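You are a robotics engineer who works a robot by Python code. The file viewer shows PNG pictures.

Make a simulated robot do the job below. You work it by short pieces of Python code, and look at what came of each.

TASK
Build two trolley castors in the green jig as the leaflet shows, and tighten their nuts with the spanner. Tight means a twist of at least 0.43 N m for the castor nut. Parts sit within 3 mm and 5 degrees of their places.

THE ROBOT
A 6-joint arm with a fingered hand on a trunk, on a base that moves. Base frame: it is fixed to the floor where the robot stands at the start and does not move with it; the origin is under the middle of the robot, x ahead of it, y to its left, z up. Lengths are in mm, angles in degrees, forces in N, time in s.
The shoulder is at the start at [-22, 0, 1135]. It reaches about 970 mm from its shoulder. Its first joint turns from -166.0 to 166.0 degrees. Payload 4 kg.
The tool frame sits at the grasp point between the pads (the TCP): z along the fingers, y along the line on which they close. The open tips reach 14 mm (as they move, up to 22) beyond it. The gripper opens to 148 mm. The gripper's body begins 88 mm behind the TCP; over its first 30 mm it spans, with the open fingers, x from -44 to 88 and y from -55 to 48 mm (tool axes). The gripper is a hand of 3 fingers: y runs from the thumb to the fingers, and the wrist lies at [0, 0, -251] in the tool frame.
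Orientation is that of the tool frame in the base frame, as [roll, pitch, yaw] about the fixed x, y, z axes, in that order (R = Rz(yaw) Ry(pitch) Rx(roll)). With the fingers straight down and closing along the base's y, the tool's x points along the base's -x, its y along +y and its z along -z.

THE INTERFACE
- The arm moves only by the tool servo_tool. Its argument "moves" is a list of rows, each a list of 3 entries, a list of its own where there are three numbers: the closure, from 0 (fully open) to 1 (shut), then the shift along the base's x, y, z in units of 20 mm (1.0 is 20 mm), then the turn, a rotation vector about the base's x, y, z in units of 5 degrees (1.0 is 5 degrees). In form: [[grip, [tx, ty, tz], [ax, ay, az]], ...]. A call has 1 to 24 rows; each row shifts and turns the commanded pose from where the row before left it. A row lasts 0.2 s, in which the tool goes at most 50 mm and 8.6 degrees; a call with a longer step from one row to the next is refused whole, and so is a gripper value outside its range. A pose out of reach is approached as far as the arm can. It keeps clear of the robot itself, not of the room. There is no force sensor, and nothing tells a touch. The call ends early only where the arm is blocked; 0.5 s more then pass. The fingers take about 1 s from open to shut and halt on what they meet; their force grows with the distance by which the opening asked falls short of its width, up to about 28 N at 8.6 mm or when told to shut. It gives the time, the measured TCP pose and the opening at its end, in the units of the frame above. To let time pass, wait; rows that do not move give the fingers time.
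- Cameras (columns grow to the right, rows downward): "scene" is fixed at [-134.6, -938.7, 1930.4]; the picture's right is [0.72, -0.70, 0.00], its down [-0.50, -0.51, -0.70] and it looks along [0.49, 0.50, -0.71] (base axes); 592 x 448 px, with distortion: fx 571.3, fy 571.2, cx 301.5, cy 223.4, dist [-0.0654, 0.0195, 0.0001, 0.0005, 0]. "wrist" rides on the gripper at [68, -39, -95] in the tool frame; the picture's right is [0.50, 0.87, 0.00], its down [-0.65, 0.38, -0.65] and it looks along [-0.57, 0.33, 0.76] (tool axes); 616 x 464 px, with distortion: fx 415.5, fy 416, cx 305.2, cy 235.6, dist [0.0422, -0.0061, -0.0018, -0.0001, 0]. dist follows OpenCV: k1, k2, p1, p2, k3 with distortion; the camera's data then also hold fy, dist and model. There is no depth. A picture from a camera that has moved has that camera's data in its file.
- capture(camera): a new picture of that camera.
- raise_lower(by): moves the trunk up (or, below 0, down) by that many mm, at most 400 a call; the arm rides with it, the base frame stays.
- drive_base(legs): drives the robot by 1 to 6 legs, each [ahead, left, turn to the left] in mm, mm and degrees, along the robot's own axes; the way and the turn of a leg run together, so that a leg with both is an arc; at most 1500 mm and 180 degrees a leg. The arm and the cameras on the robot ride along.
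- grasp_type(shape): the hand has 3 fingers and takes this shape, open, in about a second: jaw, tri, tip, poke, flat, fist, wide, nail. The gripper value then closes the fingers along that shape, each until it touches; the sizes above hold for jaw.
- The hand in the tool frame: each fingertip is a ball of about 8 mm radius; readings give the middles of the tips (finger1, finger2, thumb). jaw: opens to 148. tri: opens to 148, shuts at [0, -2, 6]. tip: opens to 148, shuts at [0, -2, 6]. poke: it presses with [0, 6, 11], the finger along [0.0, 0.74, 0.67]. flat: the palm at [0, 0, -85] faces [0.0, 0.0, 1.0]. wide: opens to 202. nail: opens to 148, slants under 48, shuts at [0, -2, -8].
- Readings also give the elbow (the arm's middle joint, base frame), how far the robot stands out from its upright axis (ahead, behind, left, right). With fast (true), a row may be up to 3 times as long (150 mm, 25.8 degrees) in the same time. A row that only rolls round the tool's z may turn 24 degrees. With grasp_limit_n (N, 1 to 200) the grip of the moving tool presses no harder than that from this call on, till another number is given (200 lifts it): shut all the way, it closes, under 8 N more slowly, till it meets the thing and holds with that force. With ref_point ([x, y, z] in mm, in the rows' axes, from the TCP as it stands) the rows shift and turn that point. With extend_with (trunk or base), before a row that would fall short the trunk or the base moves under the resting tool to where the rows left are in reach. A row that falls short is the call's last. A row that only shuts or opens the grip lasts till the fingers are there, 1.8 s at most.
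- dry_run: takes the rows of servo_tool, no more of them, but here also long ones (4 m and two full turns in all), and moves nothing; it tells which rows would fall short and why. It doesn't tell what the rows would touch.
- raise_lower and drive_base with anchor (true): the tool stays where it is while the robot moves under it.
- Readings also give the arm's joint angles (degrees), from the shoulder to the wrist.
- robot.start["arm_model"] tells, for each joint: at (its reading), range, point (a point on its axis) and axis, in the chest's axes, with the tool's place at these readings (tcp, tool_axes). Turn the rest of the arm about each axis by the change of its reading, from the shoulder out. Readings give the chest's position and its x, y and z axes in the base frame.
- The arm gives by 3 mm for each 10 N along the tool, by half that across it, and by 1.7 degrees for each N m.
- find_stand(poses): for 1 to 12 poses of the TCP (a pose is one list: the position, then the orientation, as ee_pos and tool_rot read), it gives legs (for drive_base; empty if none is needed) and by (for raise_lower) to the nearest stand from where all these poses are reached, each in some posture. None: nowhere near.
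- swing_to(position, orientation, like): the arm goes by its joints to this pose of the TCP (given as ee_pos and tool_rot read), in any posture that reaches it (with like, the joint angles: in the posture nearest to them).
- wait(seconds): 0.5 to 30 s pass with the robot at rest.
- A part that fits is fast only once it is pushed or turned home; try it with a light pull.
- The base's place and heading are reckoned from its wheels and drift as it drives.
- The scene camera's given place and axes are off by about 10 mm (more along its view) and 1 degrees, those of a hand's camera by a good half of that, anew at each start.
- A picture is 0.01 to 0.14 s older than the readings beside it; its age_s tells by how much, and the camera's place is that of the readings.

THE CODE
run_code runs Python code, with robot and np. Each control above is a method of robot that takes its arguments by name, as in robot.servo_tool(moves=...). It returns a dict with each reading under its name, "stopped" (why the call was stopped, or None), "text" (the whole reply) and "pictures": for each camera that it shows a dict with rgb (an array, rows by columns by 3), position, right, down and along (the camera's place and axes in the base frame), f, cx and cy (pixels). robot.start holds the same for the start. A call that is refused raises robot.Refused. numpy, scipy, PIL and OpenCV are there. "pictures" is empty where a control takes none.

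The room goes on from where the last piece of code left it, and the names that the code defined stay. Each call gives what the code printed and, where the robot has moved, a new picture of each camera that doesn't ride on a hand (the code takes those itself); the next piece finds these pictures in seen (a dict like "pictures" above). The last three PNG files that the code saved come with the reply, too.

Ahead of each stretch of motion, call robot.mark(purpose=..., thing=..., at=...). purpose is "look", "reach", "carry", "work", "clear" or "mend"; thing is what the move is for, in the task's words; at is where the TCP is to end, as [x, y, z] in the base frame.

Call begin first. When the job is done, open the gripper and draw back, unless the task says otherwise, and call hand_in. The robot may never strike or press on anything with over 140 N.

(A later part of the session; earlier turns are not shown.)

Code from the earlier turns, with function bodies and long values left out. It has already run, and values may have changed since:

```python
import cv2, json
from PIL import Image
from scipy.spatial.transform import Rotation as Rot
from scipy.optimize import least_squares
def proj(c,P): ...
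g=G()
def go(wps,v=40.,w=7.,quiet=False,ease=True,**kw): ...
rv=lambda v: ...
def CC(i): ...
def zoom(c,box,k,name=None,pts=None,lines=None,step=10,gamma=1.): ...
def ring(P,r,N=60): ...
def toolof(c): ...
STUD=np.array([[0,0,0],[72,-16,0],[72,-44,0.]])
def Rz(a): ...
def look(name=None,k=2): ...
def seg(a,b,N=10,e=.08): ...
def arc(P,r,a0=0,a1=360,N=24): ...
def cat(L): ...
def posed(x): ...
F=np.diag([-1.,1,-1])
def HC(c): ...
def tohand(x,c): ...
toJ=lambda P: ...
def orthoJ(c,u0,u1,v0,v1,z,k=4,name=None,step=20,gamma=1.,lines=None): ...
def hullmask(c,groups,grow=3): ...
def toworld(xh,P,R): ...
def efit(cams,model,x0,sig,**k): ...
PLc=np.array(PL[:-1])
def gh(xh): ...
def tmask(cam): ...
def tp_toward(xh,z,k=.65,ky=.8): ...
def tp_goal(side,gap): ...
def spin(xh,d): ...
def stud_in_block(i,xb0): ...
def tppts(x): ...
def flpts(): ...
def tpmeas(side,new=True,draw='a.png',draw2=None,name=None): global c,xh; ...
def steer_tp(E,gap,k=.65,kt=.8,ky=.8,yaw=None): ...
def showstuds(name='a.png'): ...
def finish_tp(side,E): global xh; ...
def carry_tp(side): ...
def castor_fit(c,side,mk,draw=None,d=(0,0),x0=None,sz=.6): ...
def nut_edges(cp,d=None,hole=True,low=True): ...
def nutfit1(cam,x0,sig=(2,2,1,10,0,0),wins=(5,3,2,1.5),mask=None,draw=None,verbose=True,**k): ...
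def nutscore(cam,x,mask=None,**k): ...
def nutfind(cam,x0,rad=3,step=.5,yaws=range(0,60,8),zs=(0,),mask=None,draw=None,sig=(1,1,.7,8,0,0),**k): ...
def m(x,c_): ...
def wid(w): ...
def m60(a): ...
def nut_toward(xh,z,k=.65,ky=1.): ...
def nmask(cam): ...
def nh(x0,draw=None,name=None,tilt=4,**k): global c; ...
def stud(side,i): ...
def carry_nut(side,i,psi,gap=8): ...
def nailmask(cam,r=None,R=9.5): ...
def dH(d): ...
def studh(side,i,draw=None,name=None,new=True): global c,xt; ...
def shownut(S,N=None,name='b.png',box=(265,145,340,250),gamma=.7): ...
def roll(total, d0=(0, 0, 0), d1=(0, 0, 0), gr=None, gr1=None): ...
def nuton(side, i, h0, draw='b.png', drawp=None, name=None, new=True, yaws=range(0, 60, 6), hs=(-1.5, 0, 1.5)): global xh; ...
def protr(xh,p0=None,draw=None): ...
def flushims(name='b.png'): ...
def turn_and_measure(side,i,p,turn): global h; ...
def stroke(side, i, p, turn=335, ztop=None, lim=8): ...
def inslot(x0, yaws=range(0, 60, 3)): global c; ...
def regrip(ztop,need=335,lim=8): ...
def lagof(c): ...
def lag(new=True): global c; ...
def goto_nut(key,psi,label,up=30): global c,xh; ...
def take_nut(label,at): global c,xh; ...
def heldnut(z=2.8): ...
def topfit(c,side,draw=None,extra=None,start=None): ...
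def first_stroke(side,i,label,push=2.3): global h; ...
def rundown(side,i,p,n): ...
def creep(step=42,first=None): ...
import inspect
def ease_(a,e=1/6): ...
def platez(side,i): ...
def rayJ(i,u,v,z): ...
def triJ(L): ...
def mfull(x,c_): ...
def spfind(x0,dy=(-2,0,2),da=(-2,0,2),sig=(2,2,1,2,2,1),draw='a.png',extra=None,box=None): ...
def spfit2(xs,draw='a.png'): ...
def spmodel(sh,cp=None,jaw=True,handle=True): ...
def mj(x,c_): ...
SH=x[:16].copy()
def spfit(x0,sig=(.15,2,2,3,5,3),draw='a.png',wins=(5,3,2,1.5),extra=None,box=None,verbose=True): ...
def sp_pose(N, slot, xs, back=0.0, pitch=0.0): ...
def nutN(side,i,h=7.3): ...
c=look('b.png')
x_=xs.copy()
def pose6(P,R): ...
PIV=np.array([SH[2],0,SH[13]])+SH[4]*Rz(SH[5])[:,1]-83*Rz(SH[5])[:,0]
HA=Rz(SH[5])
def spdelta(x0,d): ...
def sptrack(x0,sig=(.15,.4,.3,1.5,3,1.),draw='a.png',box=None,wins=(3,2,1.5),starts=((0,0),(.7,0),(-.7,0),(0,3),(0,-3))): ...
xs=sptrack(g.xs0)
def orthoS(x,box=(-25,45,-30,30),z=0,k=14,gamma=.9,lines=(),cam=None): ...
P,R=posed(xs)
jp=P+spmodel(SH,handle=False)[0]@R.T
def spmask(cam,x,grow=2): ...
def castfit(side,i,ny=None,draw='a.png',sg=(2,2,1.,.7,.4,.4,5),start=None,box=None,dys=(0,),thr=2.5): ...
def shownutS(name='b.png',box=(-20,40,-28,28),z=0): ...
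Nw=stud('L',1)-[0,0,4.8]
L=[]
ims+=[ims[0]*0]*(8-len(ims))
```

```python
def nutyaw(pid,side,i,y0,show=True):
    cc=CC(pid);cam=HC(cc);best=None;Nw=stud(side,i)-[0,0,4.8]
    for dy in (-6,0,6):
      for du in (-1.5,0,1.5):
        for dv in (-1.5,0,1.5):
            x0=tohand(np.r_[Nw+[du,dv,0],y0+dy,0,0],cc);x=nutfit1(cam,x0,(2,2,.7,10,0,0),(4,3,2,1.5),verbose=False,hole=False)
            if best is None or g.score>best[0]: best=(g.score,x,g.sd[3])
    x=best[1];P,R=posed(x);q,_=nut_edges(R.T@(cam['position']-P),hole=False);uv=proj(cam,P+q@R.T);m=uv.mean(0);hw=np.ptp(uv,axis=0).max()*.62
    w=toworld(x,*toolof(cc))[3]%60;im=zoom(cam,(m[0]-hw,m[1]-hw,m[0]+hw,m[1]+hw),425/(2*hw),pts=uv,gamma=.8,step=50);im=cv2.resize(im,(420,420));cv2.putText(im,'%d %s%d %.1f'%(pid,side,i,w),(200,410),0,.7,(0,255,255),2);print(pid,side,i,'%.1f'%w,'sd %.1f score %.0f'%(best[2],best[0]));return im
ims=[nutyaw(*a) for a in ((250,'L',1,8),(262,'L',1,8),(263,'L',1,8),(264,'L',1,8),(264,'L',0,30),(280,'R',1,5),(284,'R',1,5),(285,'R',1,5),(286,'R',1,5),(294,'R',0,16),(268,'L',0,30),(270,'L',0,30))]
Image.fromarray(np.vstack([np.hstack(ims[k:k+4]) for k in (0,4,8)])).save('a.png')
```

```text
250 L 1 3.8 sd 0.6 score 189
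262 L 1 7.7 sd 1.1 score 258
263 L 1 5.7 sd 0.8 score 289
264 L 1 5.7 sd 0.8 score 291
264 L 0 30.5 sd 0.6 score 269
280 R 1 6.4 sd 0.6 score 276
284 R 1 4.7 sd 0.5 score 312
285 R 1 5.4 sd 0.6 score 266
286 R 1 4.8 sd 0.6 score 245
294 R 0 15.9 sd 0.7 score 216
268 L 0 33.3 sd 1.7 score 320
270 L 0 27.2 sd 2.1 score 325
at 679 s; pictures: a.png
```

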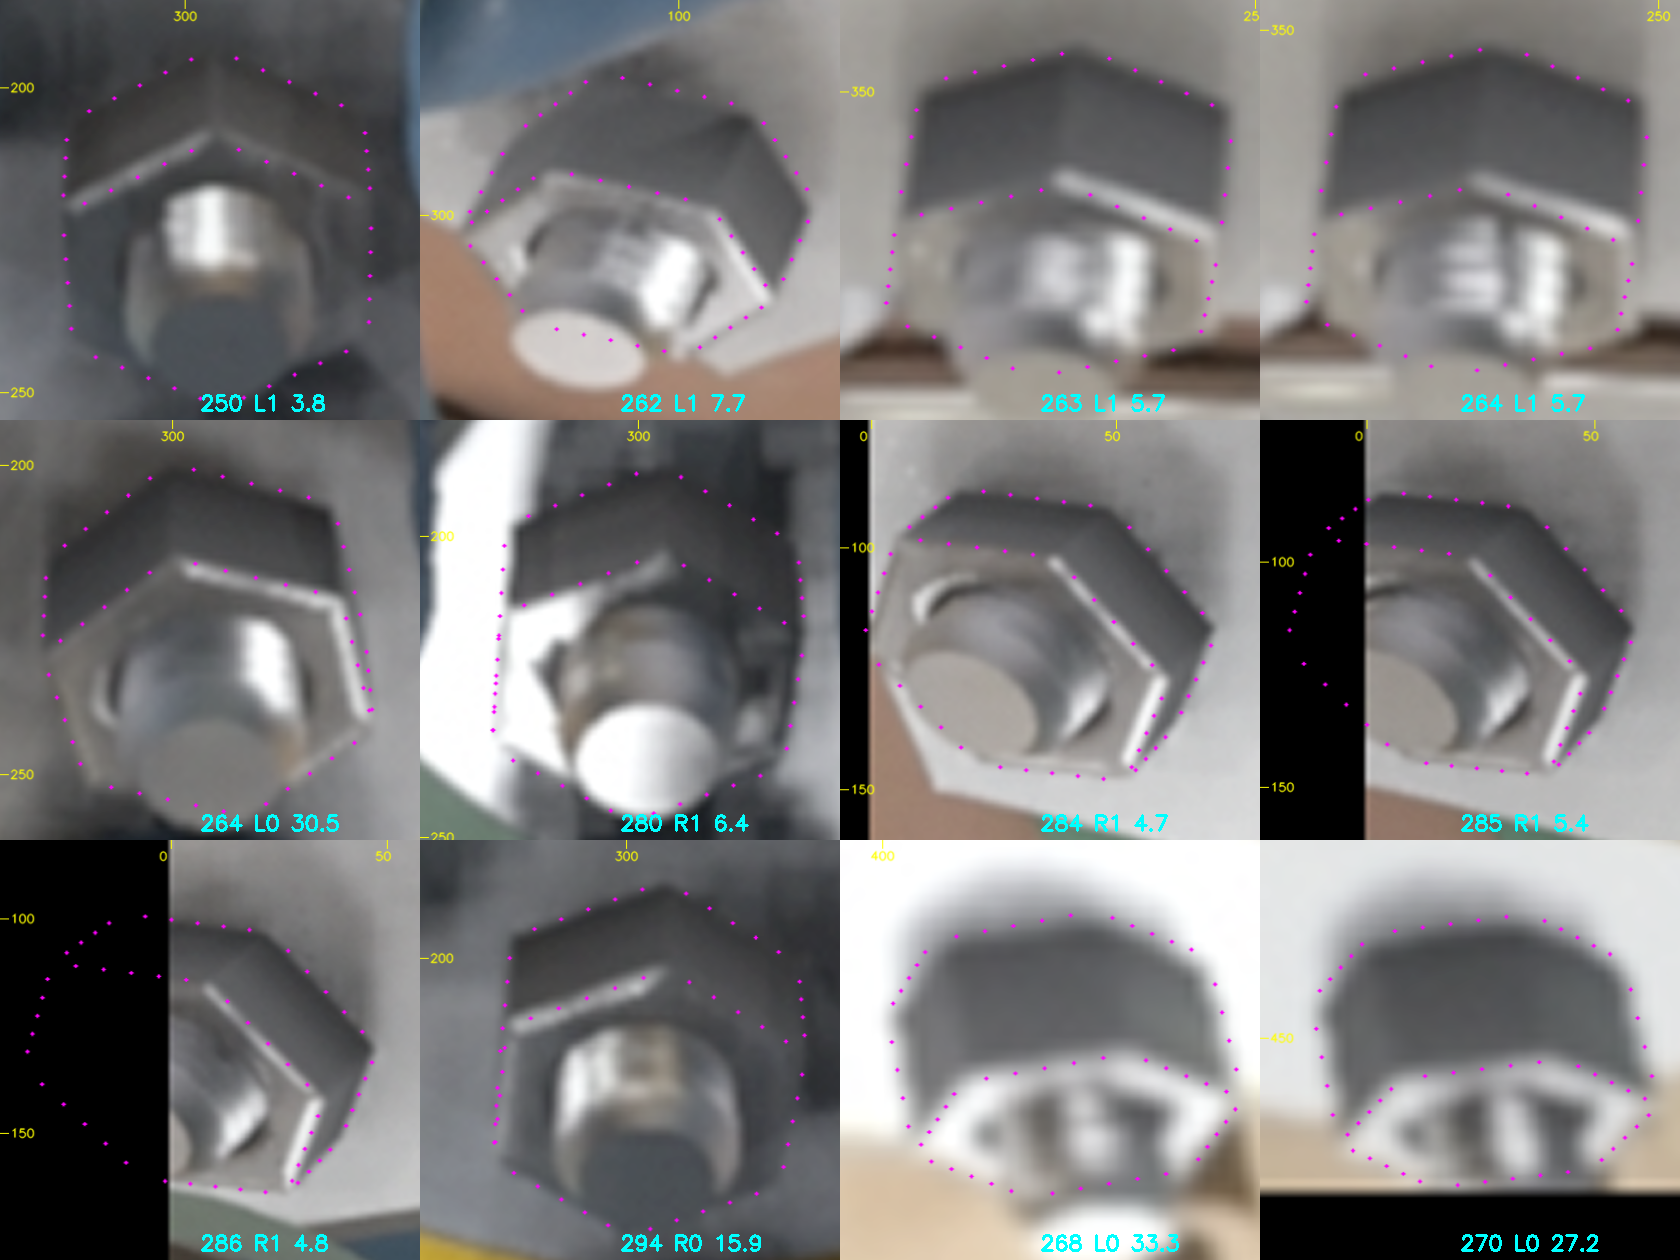

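```python
def nut_edges2(cp,hole=False,b=.5,a=6.45,far=True):
    Rc=a/np.cos(np.pi/6);V=[np.array([Rc*np.cos(np.radians(60*k-30)),Rc*np.sin(np.radians(60*k-30)),0]) for k in range(7)];Tz=np.array([0,0,6.45]);Bz=np.array([0,0,b])
    vis=[(cp[:2]@[np.cos(np.radians(60*k)),np.sin(np.radians(60*k))]-a)>0 for k in range(6)];Lz=[]
    for k in range(6):
        f=(cp[:2]@[np.cos(np.radians(60*k)),np.sin(np.radians(60*k))])/np.linalg.norm(cp[:2])
        if vis[k]: Lz+=[seg(V[k]-Bz,V[k+1]-Bz,6,.15),seg(V[k]-Tz,V[k+1]-Tz,6,.15)]
        elif far and f>-.75: Lz.append(seg(V[k]-Bz*.7,V[k+1]-Bz*.7,5,.15))
        if vis[k] or vis[k-1]: Lz.append(seg(V[k]-Bz,V[k]-Tz,6,.15))
    return cat(Lz)
nut_edges1=nut_edges;nut_edges=nut_edges2
ims=[nutyaw(*a) for a in ((250,'L',1,6),(262,'L',1,6),(263,'L',1,6),(264,'L',1,6),(264,'L',0,30),(280,'R',1,5),(284,'R',1,5),(294,'R',0,16))]
Image.fromarray(np.vstack([np.hstack(ims[k:k+4]) for k in (0,4)])).save('c.png')
rel=castfit('L',1,6.,sg=(2,2,1.,.7,.3,.3,4),draw=None);shownutS()
```

```text
250 L 1 9.4 sd 0.6 score 230
262 L 1 7.0 sd 0.4 score 345
263 L 1 4.6 sd 0.6 score 350
264 L 1 13.8 sd 0.5 score 347
264 L 0 30.4 sd 0.4 score 357
280 R 1 4.1 sd 0.4 score 340
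284 R 1 6.2 sd 0.3 score 387
294 R 0 21.7 sd 0.5 score 293
castor shift [0.35 1.31 1.  ] yaw/tilts [-0.56 -0.29 -0.23] nut world yaw 11.6 sd [0.04 0.5  0.27 1.81]
stud foot in jaw frame: ahead 22.26 left 2.37 z -11.22 | nut turned 7.9 | tilts [-1.89 -0.42]
at 679 s; pictures: c.png, b.png
```

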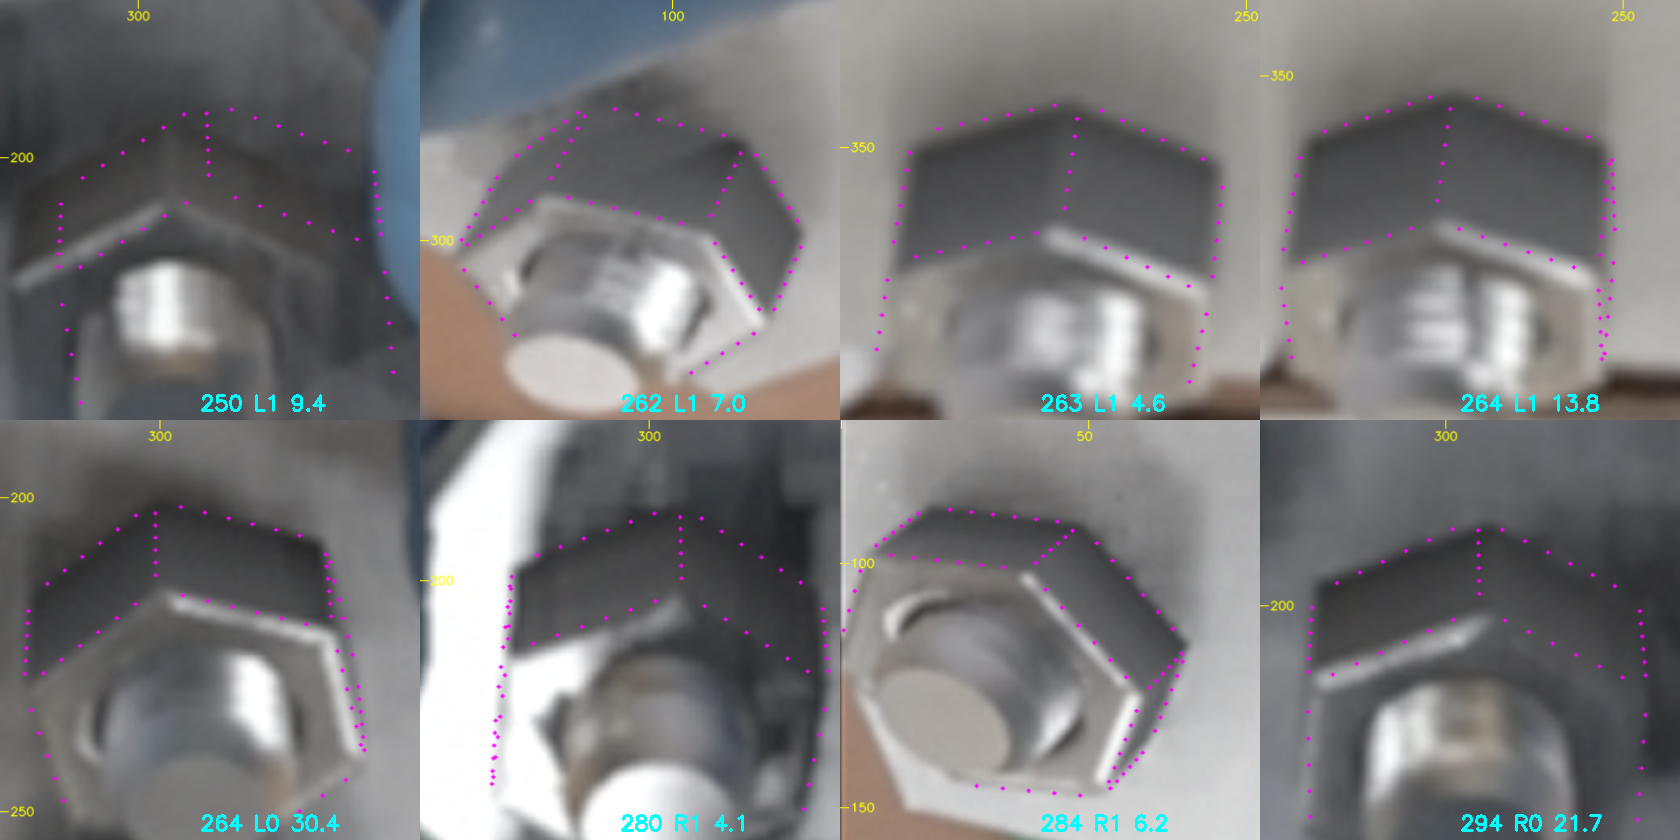

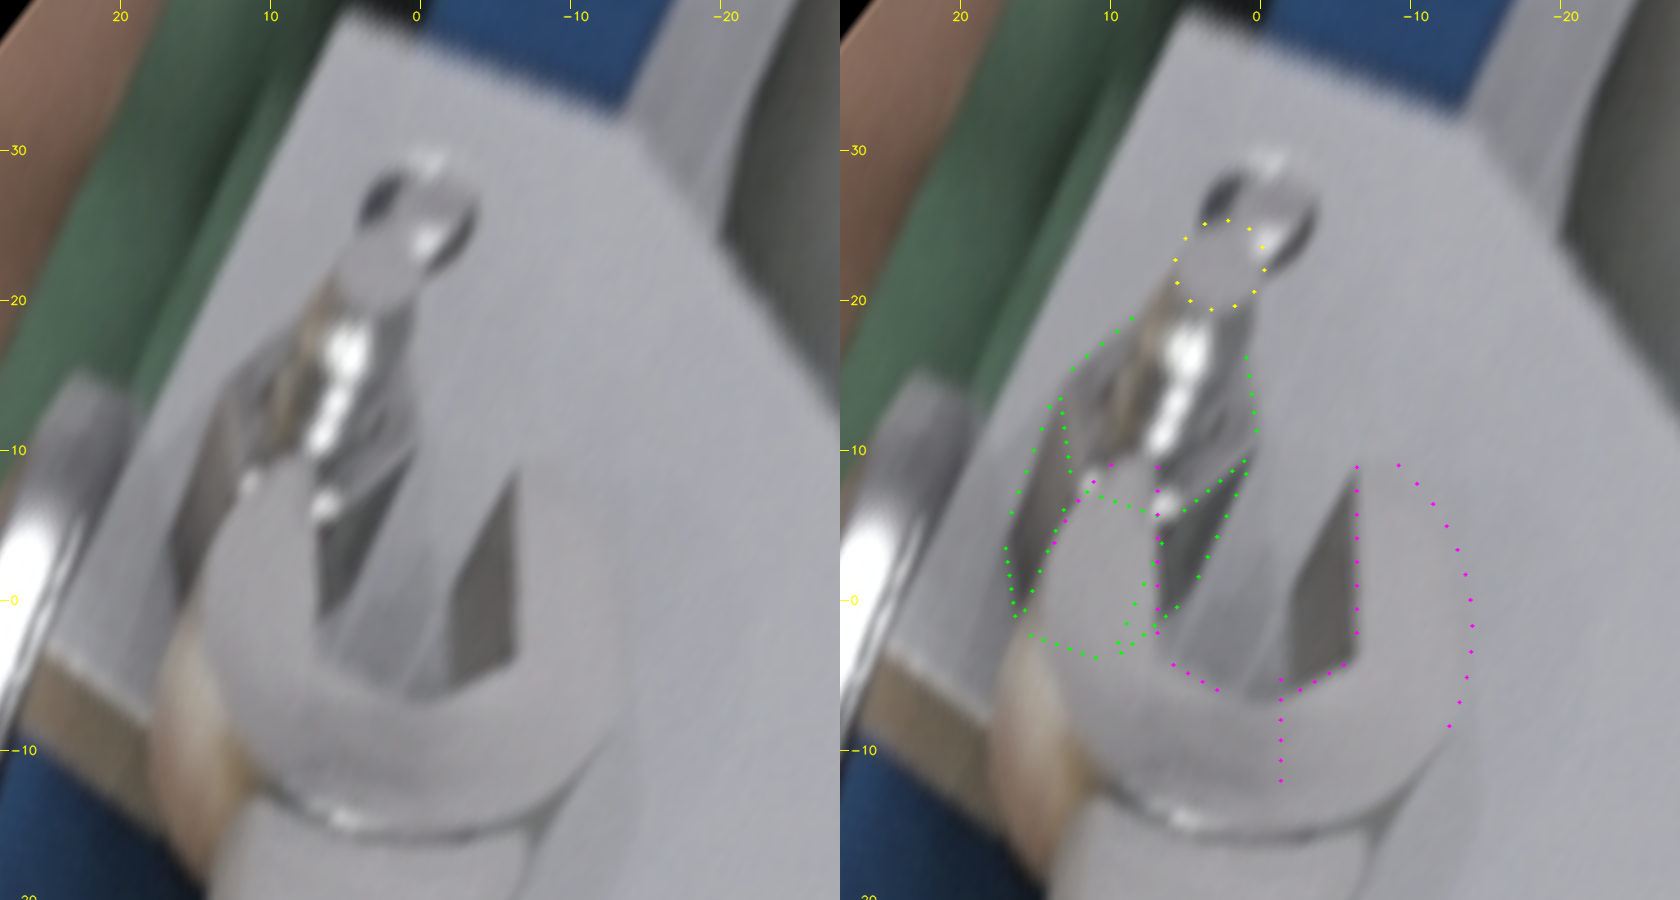

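```python
from scipy.optimize import minimize
def nutphoto(cam,P0,R0,yaws,mk=None,b=.45,sig=.75):
    # residual of a flat-shaded nut (top middle P0, upright axes R0) for each turn
    uv0=proj(cam,P0+np.vstack([ring([0,0,z],9.) for z in (0,-6.5)])@R0.T);lo=np.floor(uv0.min(0)).astype(int).clip(0,[615,463]);hi=np.ceil(uv0.max(0)).astype(int).clip(0,[615,463]);W,H=hi-lo+1;K=6
    img=np.sqrt(np.minimum(cam['rgb'][lo[1]:hi[1]+1,lo[0]:hi[0]+1].astype(float),235));sl=np.s_[lo[1]:hi[1]+1,lo[0]:hi[0]+1]
    ok=hullmask(cam,[P0+np.vstack([ring([0,0,z],8.6) for z in (0,-6.5)])@R0.T],0)[sl]&~hullmask(cam,[P0+np.vstack([ring([0,0,z],r) for z,r in ((0,4.9),(3.5,4.3),(5.2,3.3))])@R0.T],0)[sl]
    if mk is not None: ok&=~mk[sl]
    Y,X=np.mgrid[:H,:W];X=(X/W-.5)[ok];Y=(Y/H-.5)[ok];I=img[ok];cp=R0.T@(cam['position']-P0)
    def res(x,ya):
        P=P0+R0@[x[0],x[1],0];an=np.radians(ya+60*np.arange(7)-30);U=np.c_[np.cos(an),np.sin(an),0*an];V=U*7.505*x[2];Vi=U*(7.505*x[2]-b*1.155);nn=np.radians(ya+60*np.arange(6));vis=cp[0]*np.cos(nn)+cp[1]*np.sin(nn)>6.5
        polys=[np.array([V[k],V[k+1],V[k+1],V[k]])-np.outer([b,b,6.5,6.5],[0,0,1]) for k in range(6) if vis[k]]+[np.array([V[k]-[0,0,b],V[k+1]-[0,0,b],Vi[k+1],Vi[k]]) for k in range(6) if vis[k]]+[Vi[:6]]
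        lab=np.zeros((H*K,W*K),np.uint8)
        for j,q in enumerate(polys): cv2.fillConvexPoly(lab,(((proj(cam,P+q@R0.T)-lo+.5)*K-.5)*16).round().astype(np.int32),j+1,8,4)
        B=[]
        for j in range(len(polys)+1):
            m=cv2.GaussianBlur(cv2.resize((lab==j).astype(np.float32),(W,H),interpolation=cv2.INTER_AREA),(0,0),sig)[ok];B.append(m)
            if j==0: B+=[m*X,m*Y,m*X*X,m*Y*Y,m*X*Y]
            elif j<=vis.sum() or j==len(polys): B+=[m*X,m*Y]
        B=np.array(B).T;co=np.linalg.solve(B.T@B+1e-3*np.eye(B.shape[1]),B.T@I);return np.sqrt(((I-B@co)**2).sum(1)+.02).mean()
    out=[];x=np.array([0,0,1.])
    for ya in yaws:
        o=minimize(lambda y:res([y[0],y[1],1+.03*y[2]],ya),[x[0],x[1],0],method='Nelder-Mead',options=dict(initial_simplex=np.array([x[0],x[1],0])+np.vstack([np.zeros(3),.35*np.eye(3)]),xatol=.02,fatol=2e-4,maxfev=90));x=o.x;out.append((ya,o.fun,*o.x))
    return np.array(out)
def nutyaw2(pid,side,i,y0):
    cc=CC(pid);cam=HC(cc);Nw=stud(side,i)-[0,0,4.8];best=None
    for du in (-1.5,0,1.5):
        for dv in (-1.5,0,1.5):
            x=nutfit1(cam,tohand(np.r_[Nw+[du,dv,0],y0,0,0],cc),(2,2,.7,2,0,0),(4,3,2,1.5),verbose=False,hole=False) 
            if best is None or g.score>best[0]: best=(g.score,x)
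    o=nutphoto(cam,best[1][:3],(toolof(cc)[1]@F).T,y0+np.arange(-8,8.1,2));k=o[:,1].argmin();s=slice(max(k-2,0),k+3);pf=np.polyfit(o[s,0],o[s,1],2)
    print(pid,side,i,'yaw %.1f'%(-pf[1]/2/pf[0]),(o[:,1]*1000).round(),o[k,2:])
nut_edges=nut_edges1
for a in ((250,'L',1,7),(262,'L',1,7),(263,'L',1,7),(264,'L',1,7),(264,'L',0,30),(280,'R',1,5),(284,'R',1,5),(294,'R',0,17)): nutyaw2(*a)
nut_edges=nut_edges2
S,R,a=g.cast;o=nutphoto(HC(c),S+R[:,2]*6.5,(toolof(c)[1]@F).T,np.arange(-1,18,2),spmask(HC(c),xs,1));print(o)
```

```text
250 L 1 yaw 4.6 [758. 729. 708. 702. 720. 738. 762. 788. 803.] [ 0.13 -0.01  0.91]
262 L 1 yaw 6.0 [694. 657. 623. 599. 599. 620. 661. 706. 748.] [ 0.38 -0.   -0.65]
263 L 1 yaw 12.5 [971. 957. 923. 894. 856. 802. 776. 772. 786.] [-0.2   0.4  -0.56]
264 L 1 yaw 14.1 [925. 898. 885. 857. 831. 806. 755. 743. 742.] [-0.15  0.45 -0.79]
264 L 0 yaw 29.3 [942. 863. 817. 782. 770. 803. 861. 920. 977.] [ 0.2  -0.13 -0.19]
280 R 1 yaw -1.1 [1368. 1363. 1369. 1390. 1393. 1405. 1398. 1400. 1403.] [ 0.23  0.18 -0.47]
284 R 1 yaw 5.3 [954. 884. 812. 757. 707. 717. 797. 859. 951.] [ 0.1  -0.07 -0.35]
294 R 0 yaw 15.7 [773. 727. 692. 667. 667. 712. 749. 787. 834.] [-0.11  0.24 -0.34]
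[[-1.    0.41 -0.12 -0.02 -1.26]
 [ 1.    0.38 -0.07  0.11 -1.46]
 [ 3.    0.36 -0.03  0.28 -1.51]
 [ 5.    0.33 -0.03  0.27 -1.59]
 [ 7.    0.31 -0.04  0.25 -1.63]
 [ 9.    0.28 -0.08  0.19 -1.57]
 [11.    0.26 -0.11  0.1  -1.52]
 [13.    0.25 -0.08  0.2  -1.51]
 [15.    0.26 -0.08  0.25 -1.49]
 [17.    0.28 -0.13  0.13 -1.41]]
at 679 s; pictures: none, as the robot has not moved
```

```python
g.nyaw[('L',1)]=13.
def sp_goal(rel,ahead,z=-7.2,left=0.,turn=0.,tilt=(0,0)):
    Ps,Rs=posed(xs);Pn,Rn=posed(rel);Pd,Rd=posed([ahead,left,z,turn,*tilt]);Rh=g.R@F
    Pw=g.P+Rh@(Ps+Rs@Pn);Rw=Rh@Rs@Rn;Rs2=Rw@Rd.T;Ps2=Pw-Rs2@Pd;Rh2=Rs2@Rs.T;return Ps2-Rh2@Ps,Rh2@F
def measure(side,i,photo=True,ny=None,draw=None,name='b.png',span=8,sg=(2,2,1.,.7,.3,.3,3),new=True,**k):
    global c,xs,rel
    if new: c=look()
    xs=sptrack(xs,draw='c.png' if draw else None,**k);rel=castfit(side,i,ny,sg=sg,draw=draw)
    if photo:
        S,R,a=g.cast;o=nutphoto(HC(c),S+R[:,2]*6.5,R,a+np.arange(-span,span+.1,2),spmask(HC(c),xs,1));k=o[:,1].argmin();s=slice(max(k-2,0),k+3);pf=np.polyfit(o[s,0],o[s,1],2);d=-pf[1]/2/pf[0]-a
        Rs=posed(xs)[1];print('shading match: nut turned %.1f'%(rel[3]+d),'offset in jaw frame',(Rs.T@R@[*o[k,2:4],0])[:2],(o[:,1]*1000).round());g.turn2=rel[3]+d
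    shownutS(name);return rel
rel=np.r_[22.6,2.2,-11.5,9.0,-2.0,-.5]
P,R=sp_goal(rel,16.5,-7.4,left=.4,tilt=(-.3,0));print(toJ(P),toJ(g.P))
robot.mark(purpose='reach',thing='left castor\'s rear nut with the spanner',at=[float(v) for v in sp_goal(rel,0)[0]])
go([(P,R,1.)],v=4,w=2.5)
measure('L',1,draw='a.png')
```

```text
[ 41.63 228.31  50.62] [ 52.3  236.86  56.32]
t 680.2 pos [618.1, -40.8, 918.6] psi -97.3 err [ 0.28  2.01 -0.69] [-0.15 -0.07 -0.25] w 6.1 stop None q [-27.2, 39.7, 0.0, 95.7, -1.1, 74.6, 14.7]
pic 304 tcp [618.38 -40.33 919.06] off [ 0.56  2.48 -0.22] rot [-0.1   0.02 -0.29] tips [ 6.77  6.04 19.4 ] [-9.8 -9.2 -6. ]
spanner vs first hold: shift [ 0.26 -0.06  0.39] yaw roll pitch [0.19 1.88 0.81] score 471
castor shift [-0.15  0.2   1.67] yaw/tilts [-0.2  -0.73 -0.16] nut world yaw 17.5 sd [0.04 0.1  0.06 0.92]
stud foot in jaw frame: ahead 17.47 left -1.71 z -6.65 | nut turned 4.9 | tilts [-0.49 -0.35]
shading match: nut turned -0.5 offset in jaw frame [-0.2   0.03] [446. 445. 433. 459. 488. 540. 585. 634. 685.]
at 680 s; pictures: scene, c.png, a.png, b.png
```

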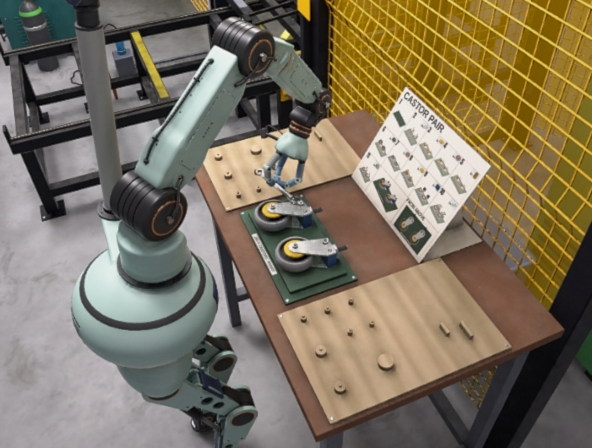

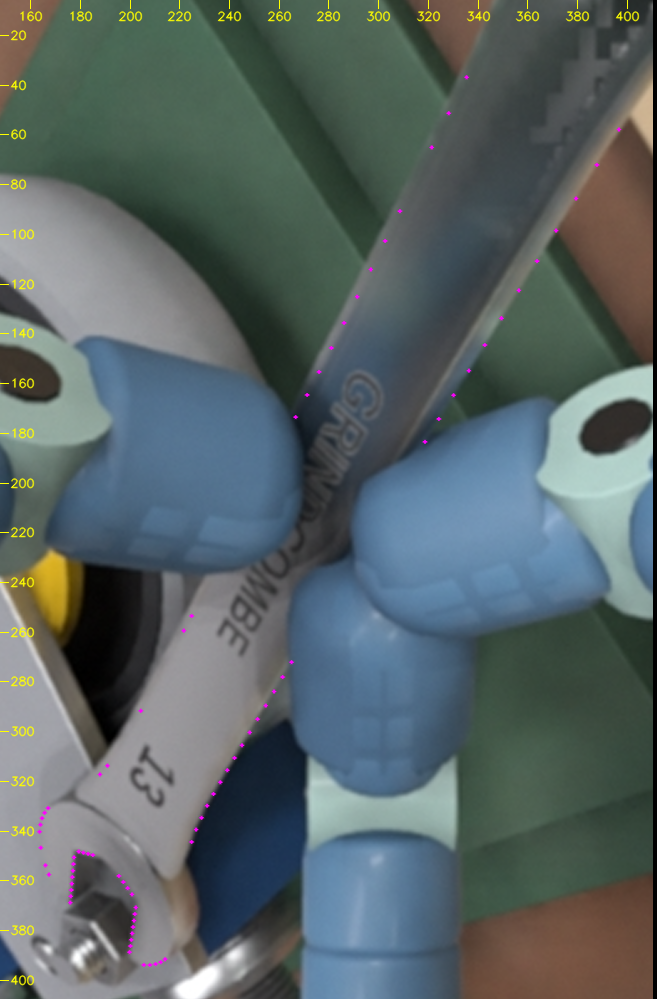

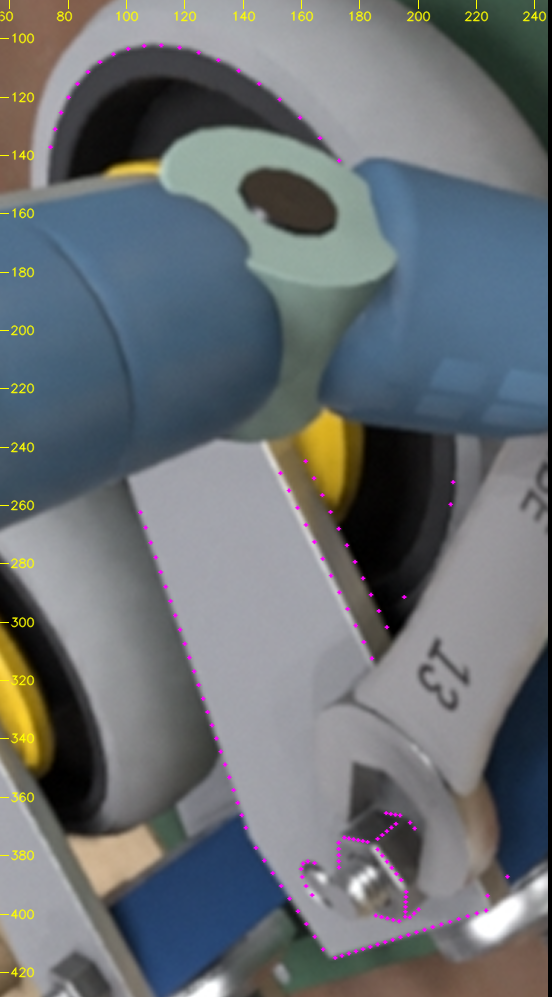

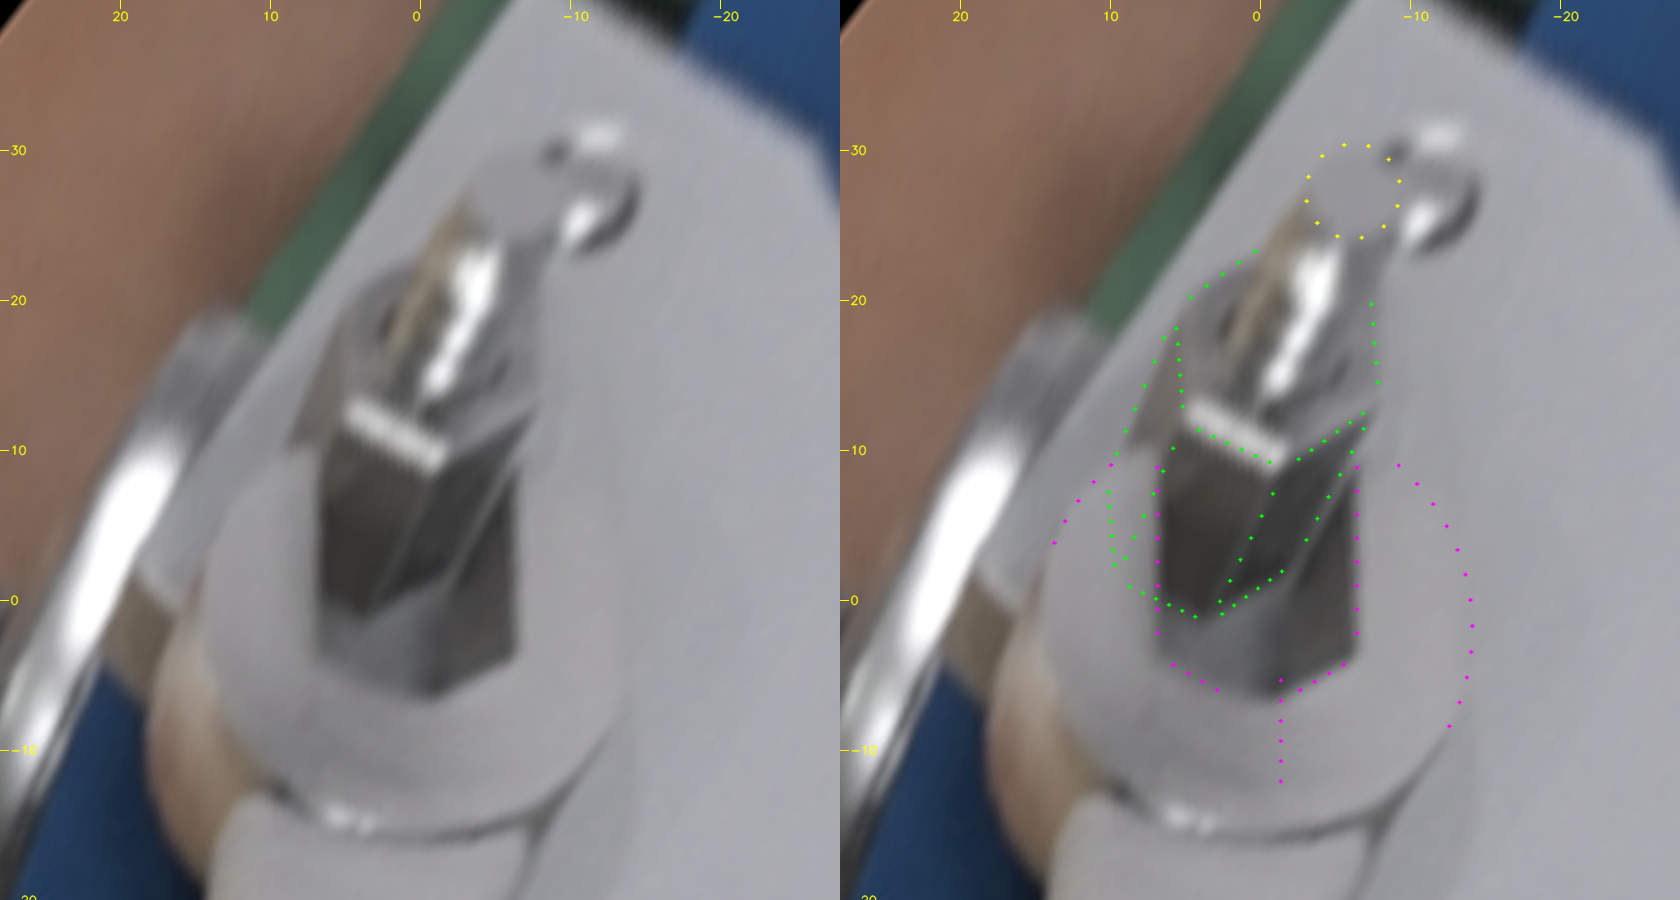

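```python
rel[3]=.4
P,R=sp_goal(rel,16.3,-5.2,left=-.55,tilt=rel[4:],turn=.4)
go([(P,g.R,1.)],v=1.5,ease=False)
measure('L',1,sg=(2,2,1.,.7,.3,.3,.5),ny=13.3)
```

```text
t 680.9 pos [615.7, -43.0, 915.5] psi -97.3 err [-1.26  1.22 -2.34] [-0.15 -0.07 -0.25] w 6.1 stop None q [-27.0, 39.7, 0.0, 95.9, -1.2, 74.3, 14.6]
pic 305 tcp [617.53 -44.8  916.35] off [ 0.57 -0.59 -1.49] rot [-0.2  -0.06 -0.27] tips [ 6.77  6.04 19.4 ] [-9.8 -9.2 -6. ]
spanner vs first hold: shift [ 0.24 -0.32  0.9 ] yaw roll pitch [0.43 2.11 0.93] score 473
castor shift [ 0.52 -2.12  0.21] yaw/tilts [-0.42 -0.68 -0.22] nut world yaw 13.2 sd [0.04 0.1  0.06 0.46]
stud foot in jaw frame: ahead 15.60 left -0.86 z -5.88 | nut turned 0.3 | tilts [-0.73 -0.28]
shading match: nut turned 0.5 offset in jaw frame [-0.26  0.1 ] [543. 502. 485. 436. 439. 446. 464. 517. 563.]
at 681 s; pictures: scene, b.png
```

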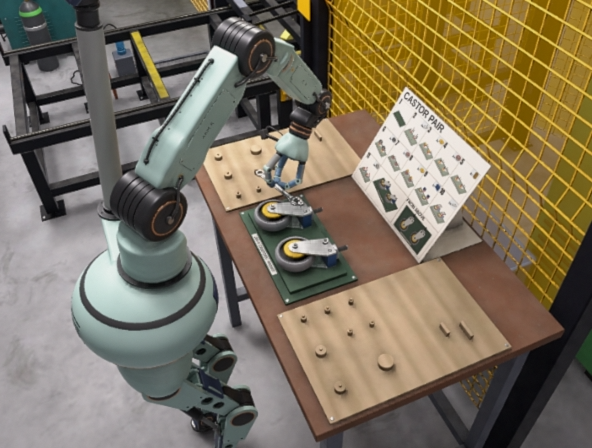

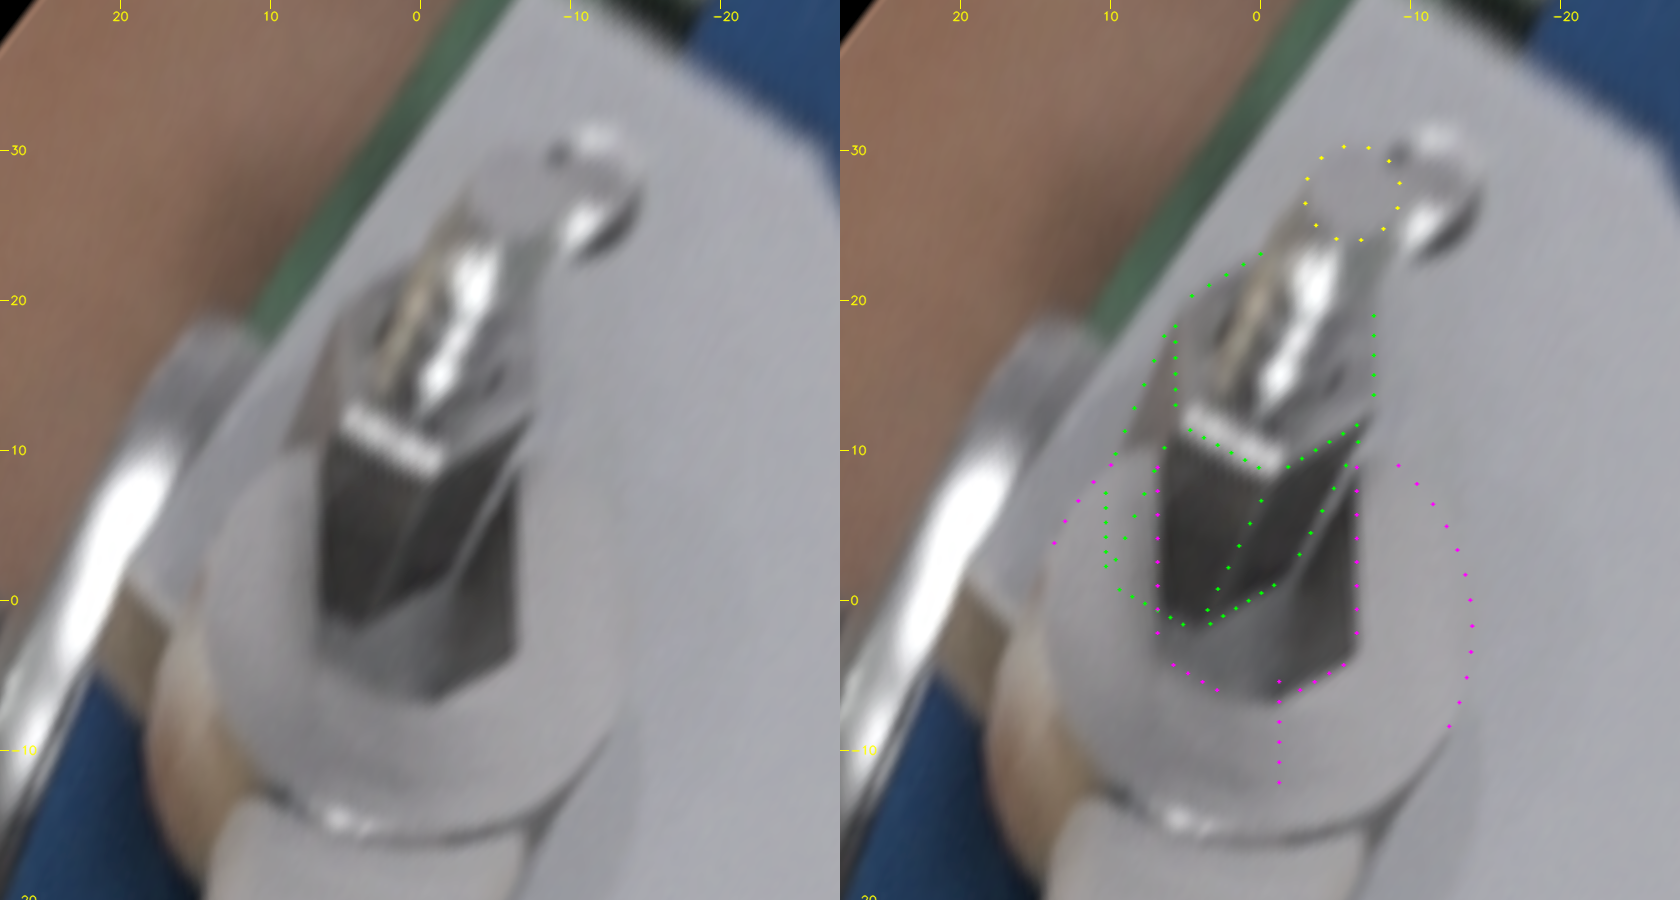

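```python
PATCH={'13':(209,317,13,15),'MBE':(243,257,9,13),'G':(293,166,10,11),'slot':(180,352,7,7),'thumbpin':(156,158,22,16),'f1pin':(396,178,18,14)}
def track(a,b,keys=PATCH,R=14):
    ga,gb=[cv2.cvtColor(CC(i)['rgb'],cv2.COLOR_RGB2GRAY).astype(np.float32) for i in (a,b)];out={}
    hp=lambda g_:cv2.GaussianBlur(g_,(0,0),.6)-cv2.GaussianBlur(g_,(0,0),3)
    ga,gb=hp(ga),hp(gb)
    for k in keys:
        x,y,w,h=PATCH[k];m=cv2.matchTemplate(gb[y-h-R:y+h+R+1,x-w-R:x+w+R+1],ga[y-h:y+h+1,x-w:x+w+1],cv2.TM_CCOEFF_NORMED);j,i=np.unravel_index(m[1:-1,1:-1].argmax(),(2*R-1,2*R-1));j+=1;i+=1
        sub=lambda p,q,r:(p-r)/(2*(p-2*q+r));out[k]=np.array([i-R+sub(m[j,i-1],m[j,i],m[j,i+1]),j-R+sub(m[j-1,i],m[j,i],m[j+1,i]),m[j,i]])
    print(a,'->',b,' '.join('%s(%.2f %.2f|%.2f)'%(k,*v) for k,v in out.items()));return out
for a,b in ((302,303),(303,304),(304,305)): track(a,b)
```

```text
302 -> 303 13(0.98 -0.29|0.96) MBE(-0.02 -0.29|0.96) G(-9.05 7.19|0.23) slot(1.95 -0.49|0.82) thumbpin(-0.03 0.05|0.91) f1pin(-0.49 -0.37|0.96)
303 -> 304 13(0.06 -0.04|1.00) MBE(0.01 -0.02|0.99) G(-0.06 -0.00|0.98) slot(0.12 0.03|0.94) thumbpin(0.02 0.00|1.00) f1pin(-0.04 -0.05|1.00)
304 -> 305 13(-0.44 0.40|0.94) MBE(-0.14 0.05|0.99) G(0.11 -0.10|0.97) slot(-0.58 0.35|0.95) thumbpin(0.01 -0.00|0.99) f1pin(-0.00 0.02|1.00)
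at 681 s; pictures: none, as the robot has not moved
```

```python
def ptsS(pid,x):
    # places of the tracked patches on the spanner's top, in its own frame
    cam=HC(CC(pid));P,R=posed(x);out={}
    for k,z in (('13',-.7),('MBE',-.7),('G',-.7),('slot',0)):
        o,d=cam['position'],None;uv=np.array(PATCH[k][:2],float);f=lambda q:proj(cam,(P+R@[q[0],q[1],z])[None])[0]-uv;out[k]=np.r_[least_squares(f,[-30.,0]).x,z]
    return out
c=CC(303);xref=sptrack(g.xs0,draw=None);g.ref=(303,xref,ptsS(303,xref));c=CC(305)
def sptrack2(pid=None,sig=(.15,.5,.3,3,2,2)):
    r,x0,Q=g.ref;pid=c['id'] if pid is None else pid;t=track(r,pid);cam=HC(CC(pid));K=[k for k in Q if t[k][2]>.62]
    def f(d):
        P,R=spdelta(x0,d);return np.r_[np.concatenate([(proj(cam,(P+R@Q[k])[None])[0]-PATCH[k][:2]-t[k][:2])/(.25 if k=='slot' else .12) for k in K]),d/np.array(sig)]
    d=least_squares(f,np.zeros(6),loss='soft_l1').x;g.dsp=d;print('spanner in grip: shift',d[:3],'yaw roll pitch',d[3:]);return pose6(*spdelta(x0,d))
def measure(side,i,photo=True,ny=None,draw=None,name='b.png',span=8,sg=(2,2,1.,.7,.3,.3,3),new=True,z=None):
    global c,xs,rel
    if new: c=look()
    xs=sptrack2();rel=castfit(side,i,ny,sg=sg,draw=draw)
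    if z is not None:
        P,R=posed(xs);v=rel[:3]-R.T@(HC(c)['position']-P);rel[:3]+=v*(z-rel[2])/v[2];print('with the jaw on the plate: ahead %.2f left %.2f'%tuple(rel[:2]))
    if photo:
        S,R,a=g.cast;o=nutphoto(HC(c),S+R[:,2]*6.5,R,a+np.arange(-span,span+.1,2),spmask(HC(c),xs,1));k=o[:,1].argmin();s=slice(max(k-2,0),k+3);pf=np.polyfit(o[s,0],o[s,1],2);d=-pf[1]/2/pf[0]-a
        Rs=posed(xs)[1];print('shading match: nut turned %.1f'%(rel[3]+d),'offset in jaw frame',(Rs.T@R@[*o[k,2:4],0])[:2],(o[:,1]*1000).round());g.turn2=rel[3]+d
    shownutS(name);return rel
measure('L',1,sg=(2,2,1.,.7,.3,.3,.5),ny=13.3,new=False,z=-5.7,photo=False,name='a.png')
def slide(fw,left=0.,up=0.,v=1.5,turn=0.):
    Ps,Rs=posed(xs);Rw=g.R@F@Rs;d=Rw@[fw,left,0];d[2]=up;J=g.P+g.R@F@Ps;Q=Rz(turn)
    return go([(J+d+Q@(g.P-J),Q@g.R,1.)],v=v,w=2.5,ease=False,quiet=True)
slide(2.2,-.6,.2)
measure('L',1,sg=(2,2,1.,.7,.3,.3,.5),ny=13.3,z=-5.7,photo=False)
```

```text
spanner vs first hold: shift [ 0.1  -0.04  0.39] yaw roll pitch [0.26 2.   0.65] score 452
303 -> 305 13(-0.37 0.35|0.96) MBE(-0.12 0.03|0.99) G(0.05 -0.10|0.97) slot(-0.21 0.62|0.94) thumbpin(0.00 0.01|0.98) f1pin(-0.04 -0.03|1.00)
spanner in grip: shift [ 0.03 -0.01 -0.03] yaw roll pitch [ 0.06  0.34 -0.21]
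castor shift [ 0.55 -2.12  0.2 ] yaw/tilts [-0.46 -0.69 -0.19] nut world yaw 13.1 sd [0.04 0.1  0.05 0.46]
stud foot in jaw frame: ahead 15.67 left -0.92 z -6.22 | nut turned 0.4 | tilts [-0.84  0.26]
with the jaw on the plate: ahead 14.74 left -0.48
pic 306 tcp [619.09 -45.01 916.72] off [ 2.22  1.48 -1.32] rot [-0.11 -0.08 -0.18] tips [ 6.77  6.04 19.4 ] [-9.8 -9.2 -6. ]
303 -> 306 13(-0.01 -0.00|1.00) MBE(-0.07 -0.04|0.99) G(-0.10 -0.04|0.97) slot(0.13 0.08|0.97) thumbpin(-0.02 0.01|0.97) f1pin(-0.10 -0.05|0.99)
spanner in grip: shift [ 0.01 -0.02  0.  ] yaw roll pitch [0.03 0.1  0.01]
castor shift [1.58 0.73 0.01] yaw/tilts [-0.32 -0.7  -0.11] nut world yaw 13.0 sd [0.04 0.1  0.06 0.42]
stud foot in jaw frame: ahead 13.33 left -0.03 z -6.24 | nut turned 0.2 | tilts [-0.79 -0.06]
with the jaw on the plate: ahead 12.37 left 0.43
at 682 s; pictures: scene, a.png, b.png
```

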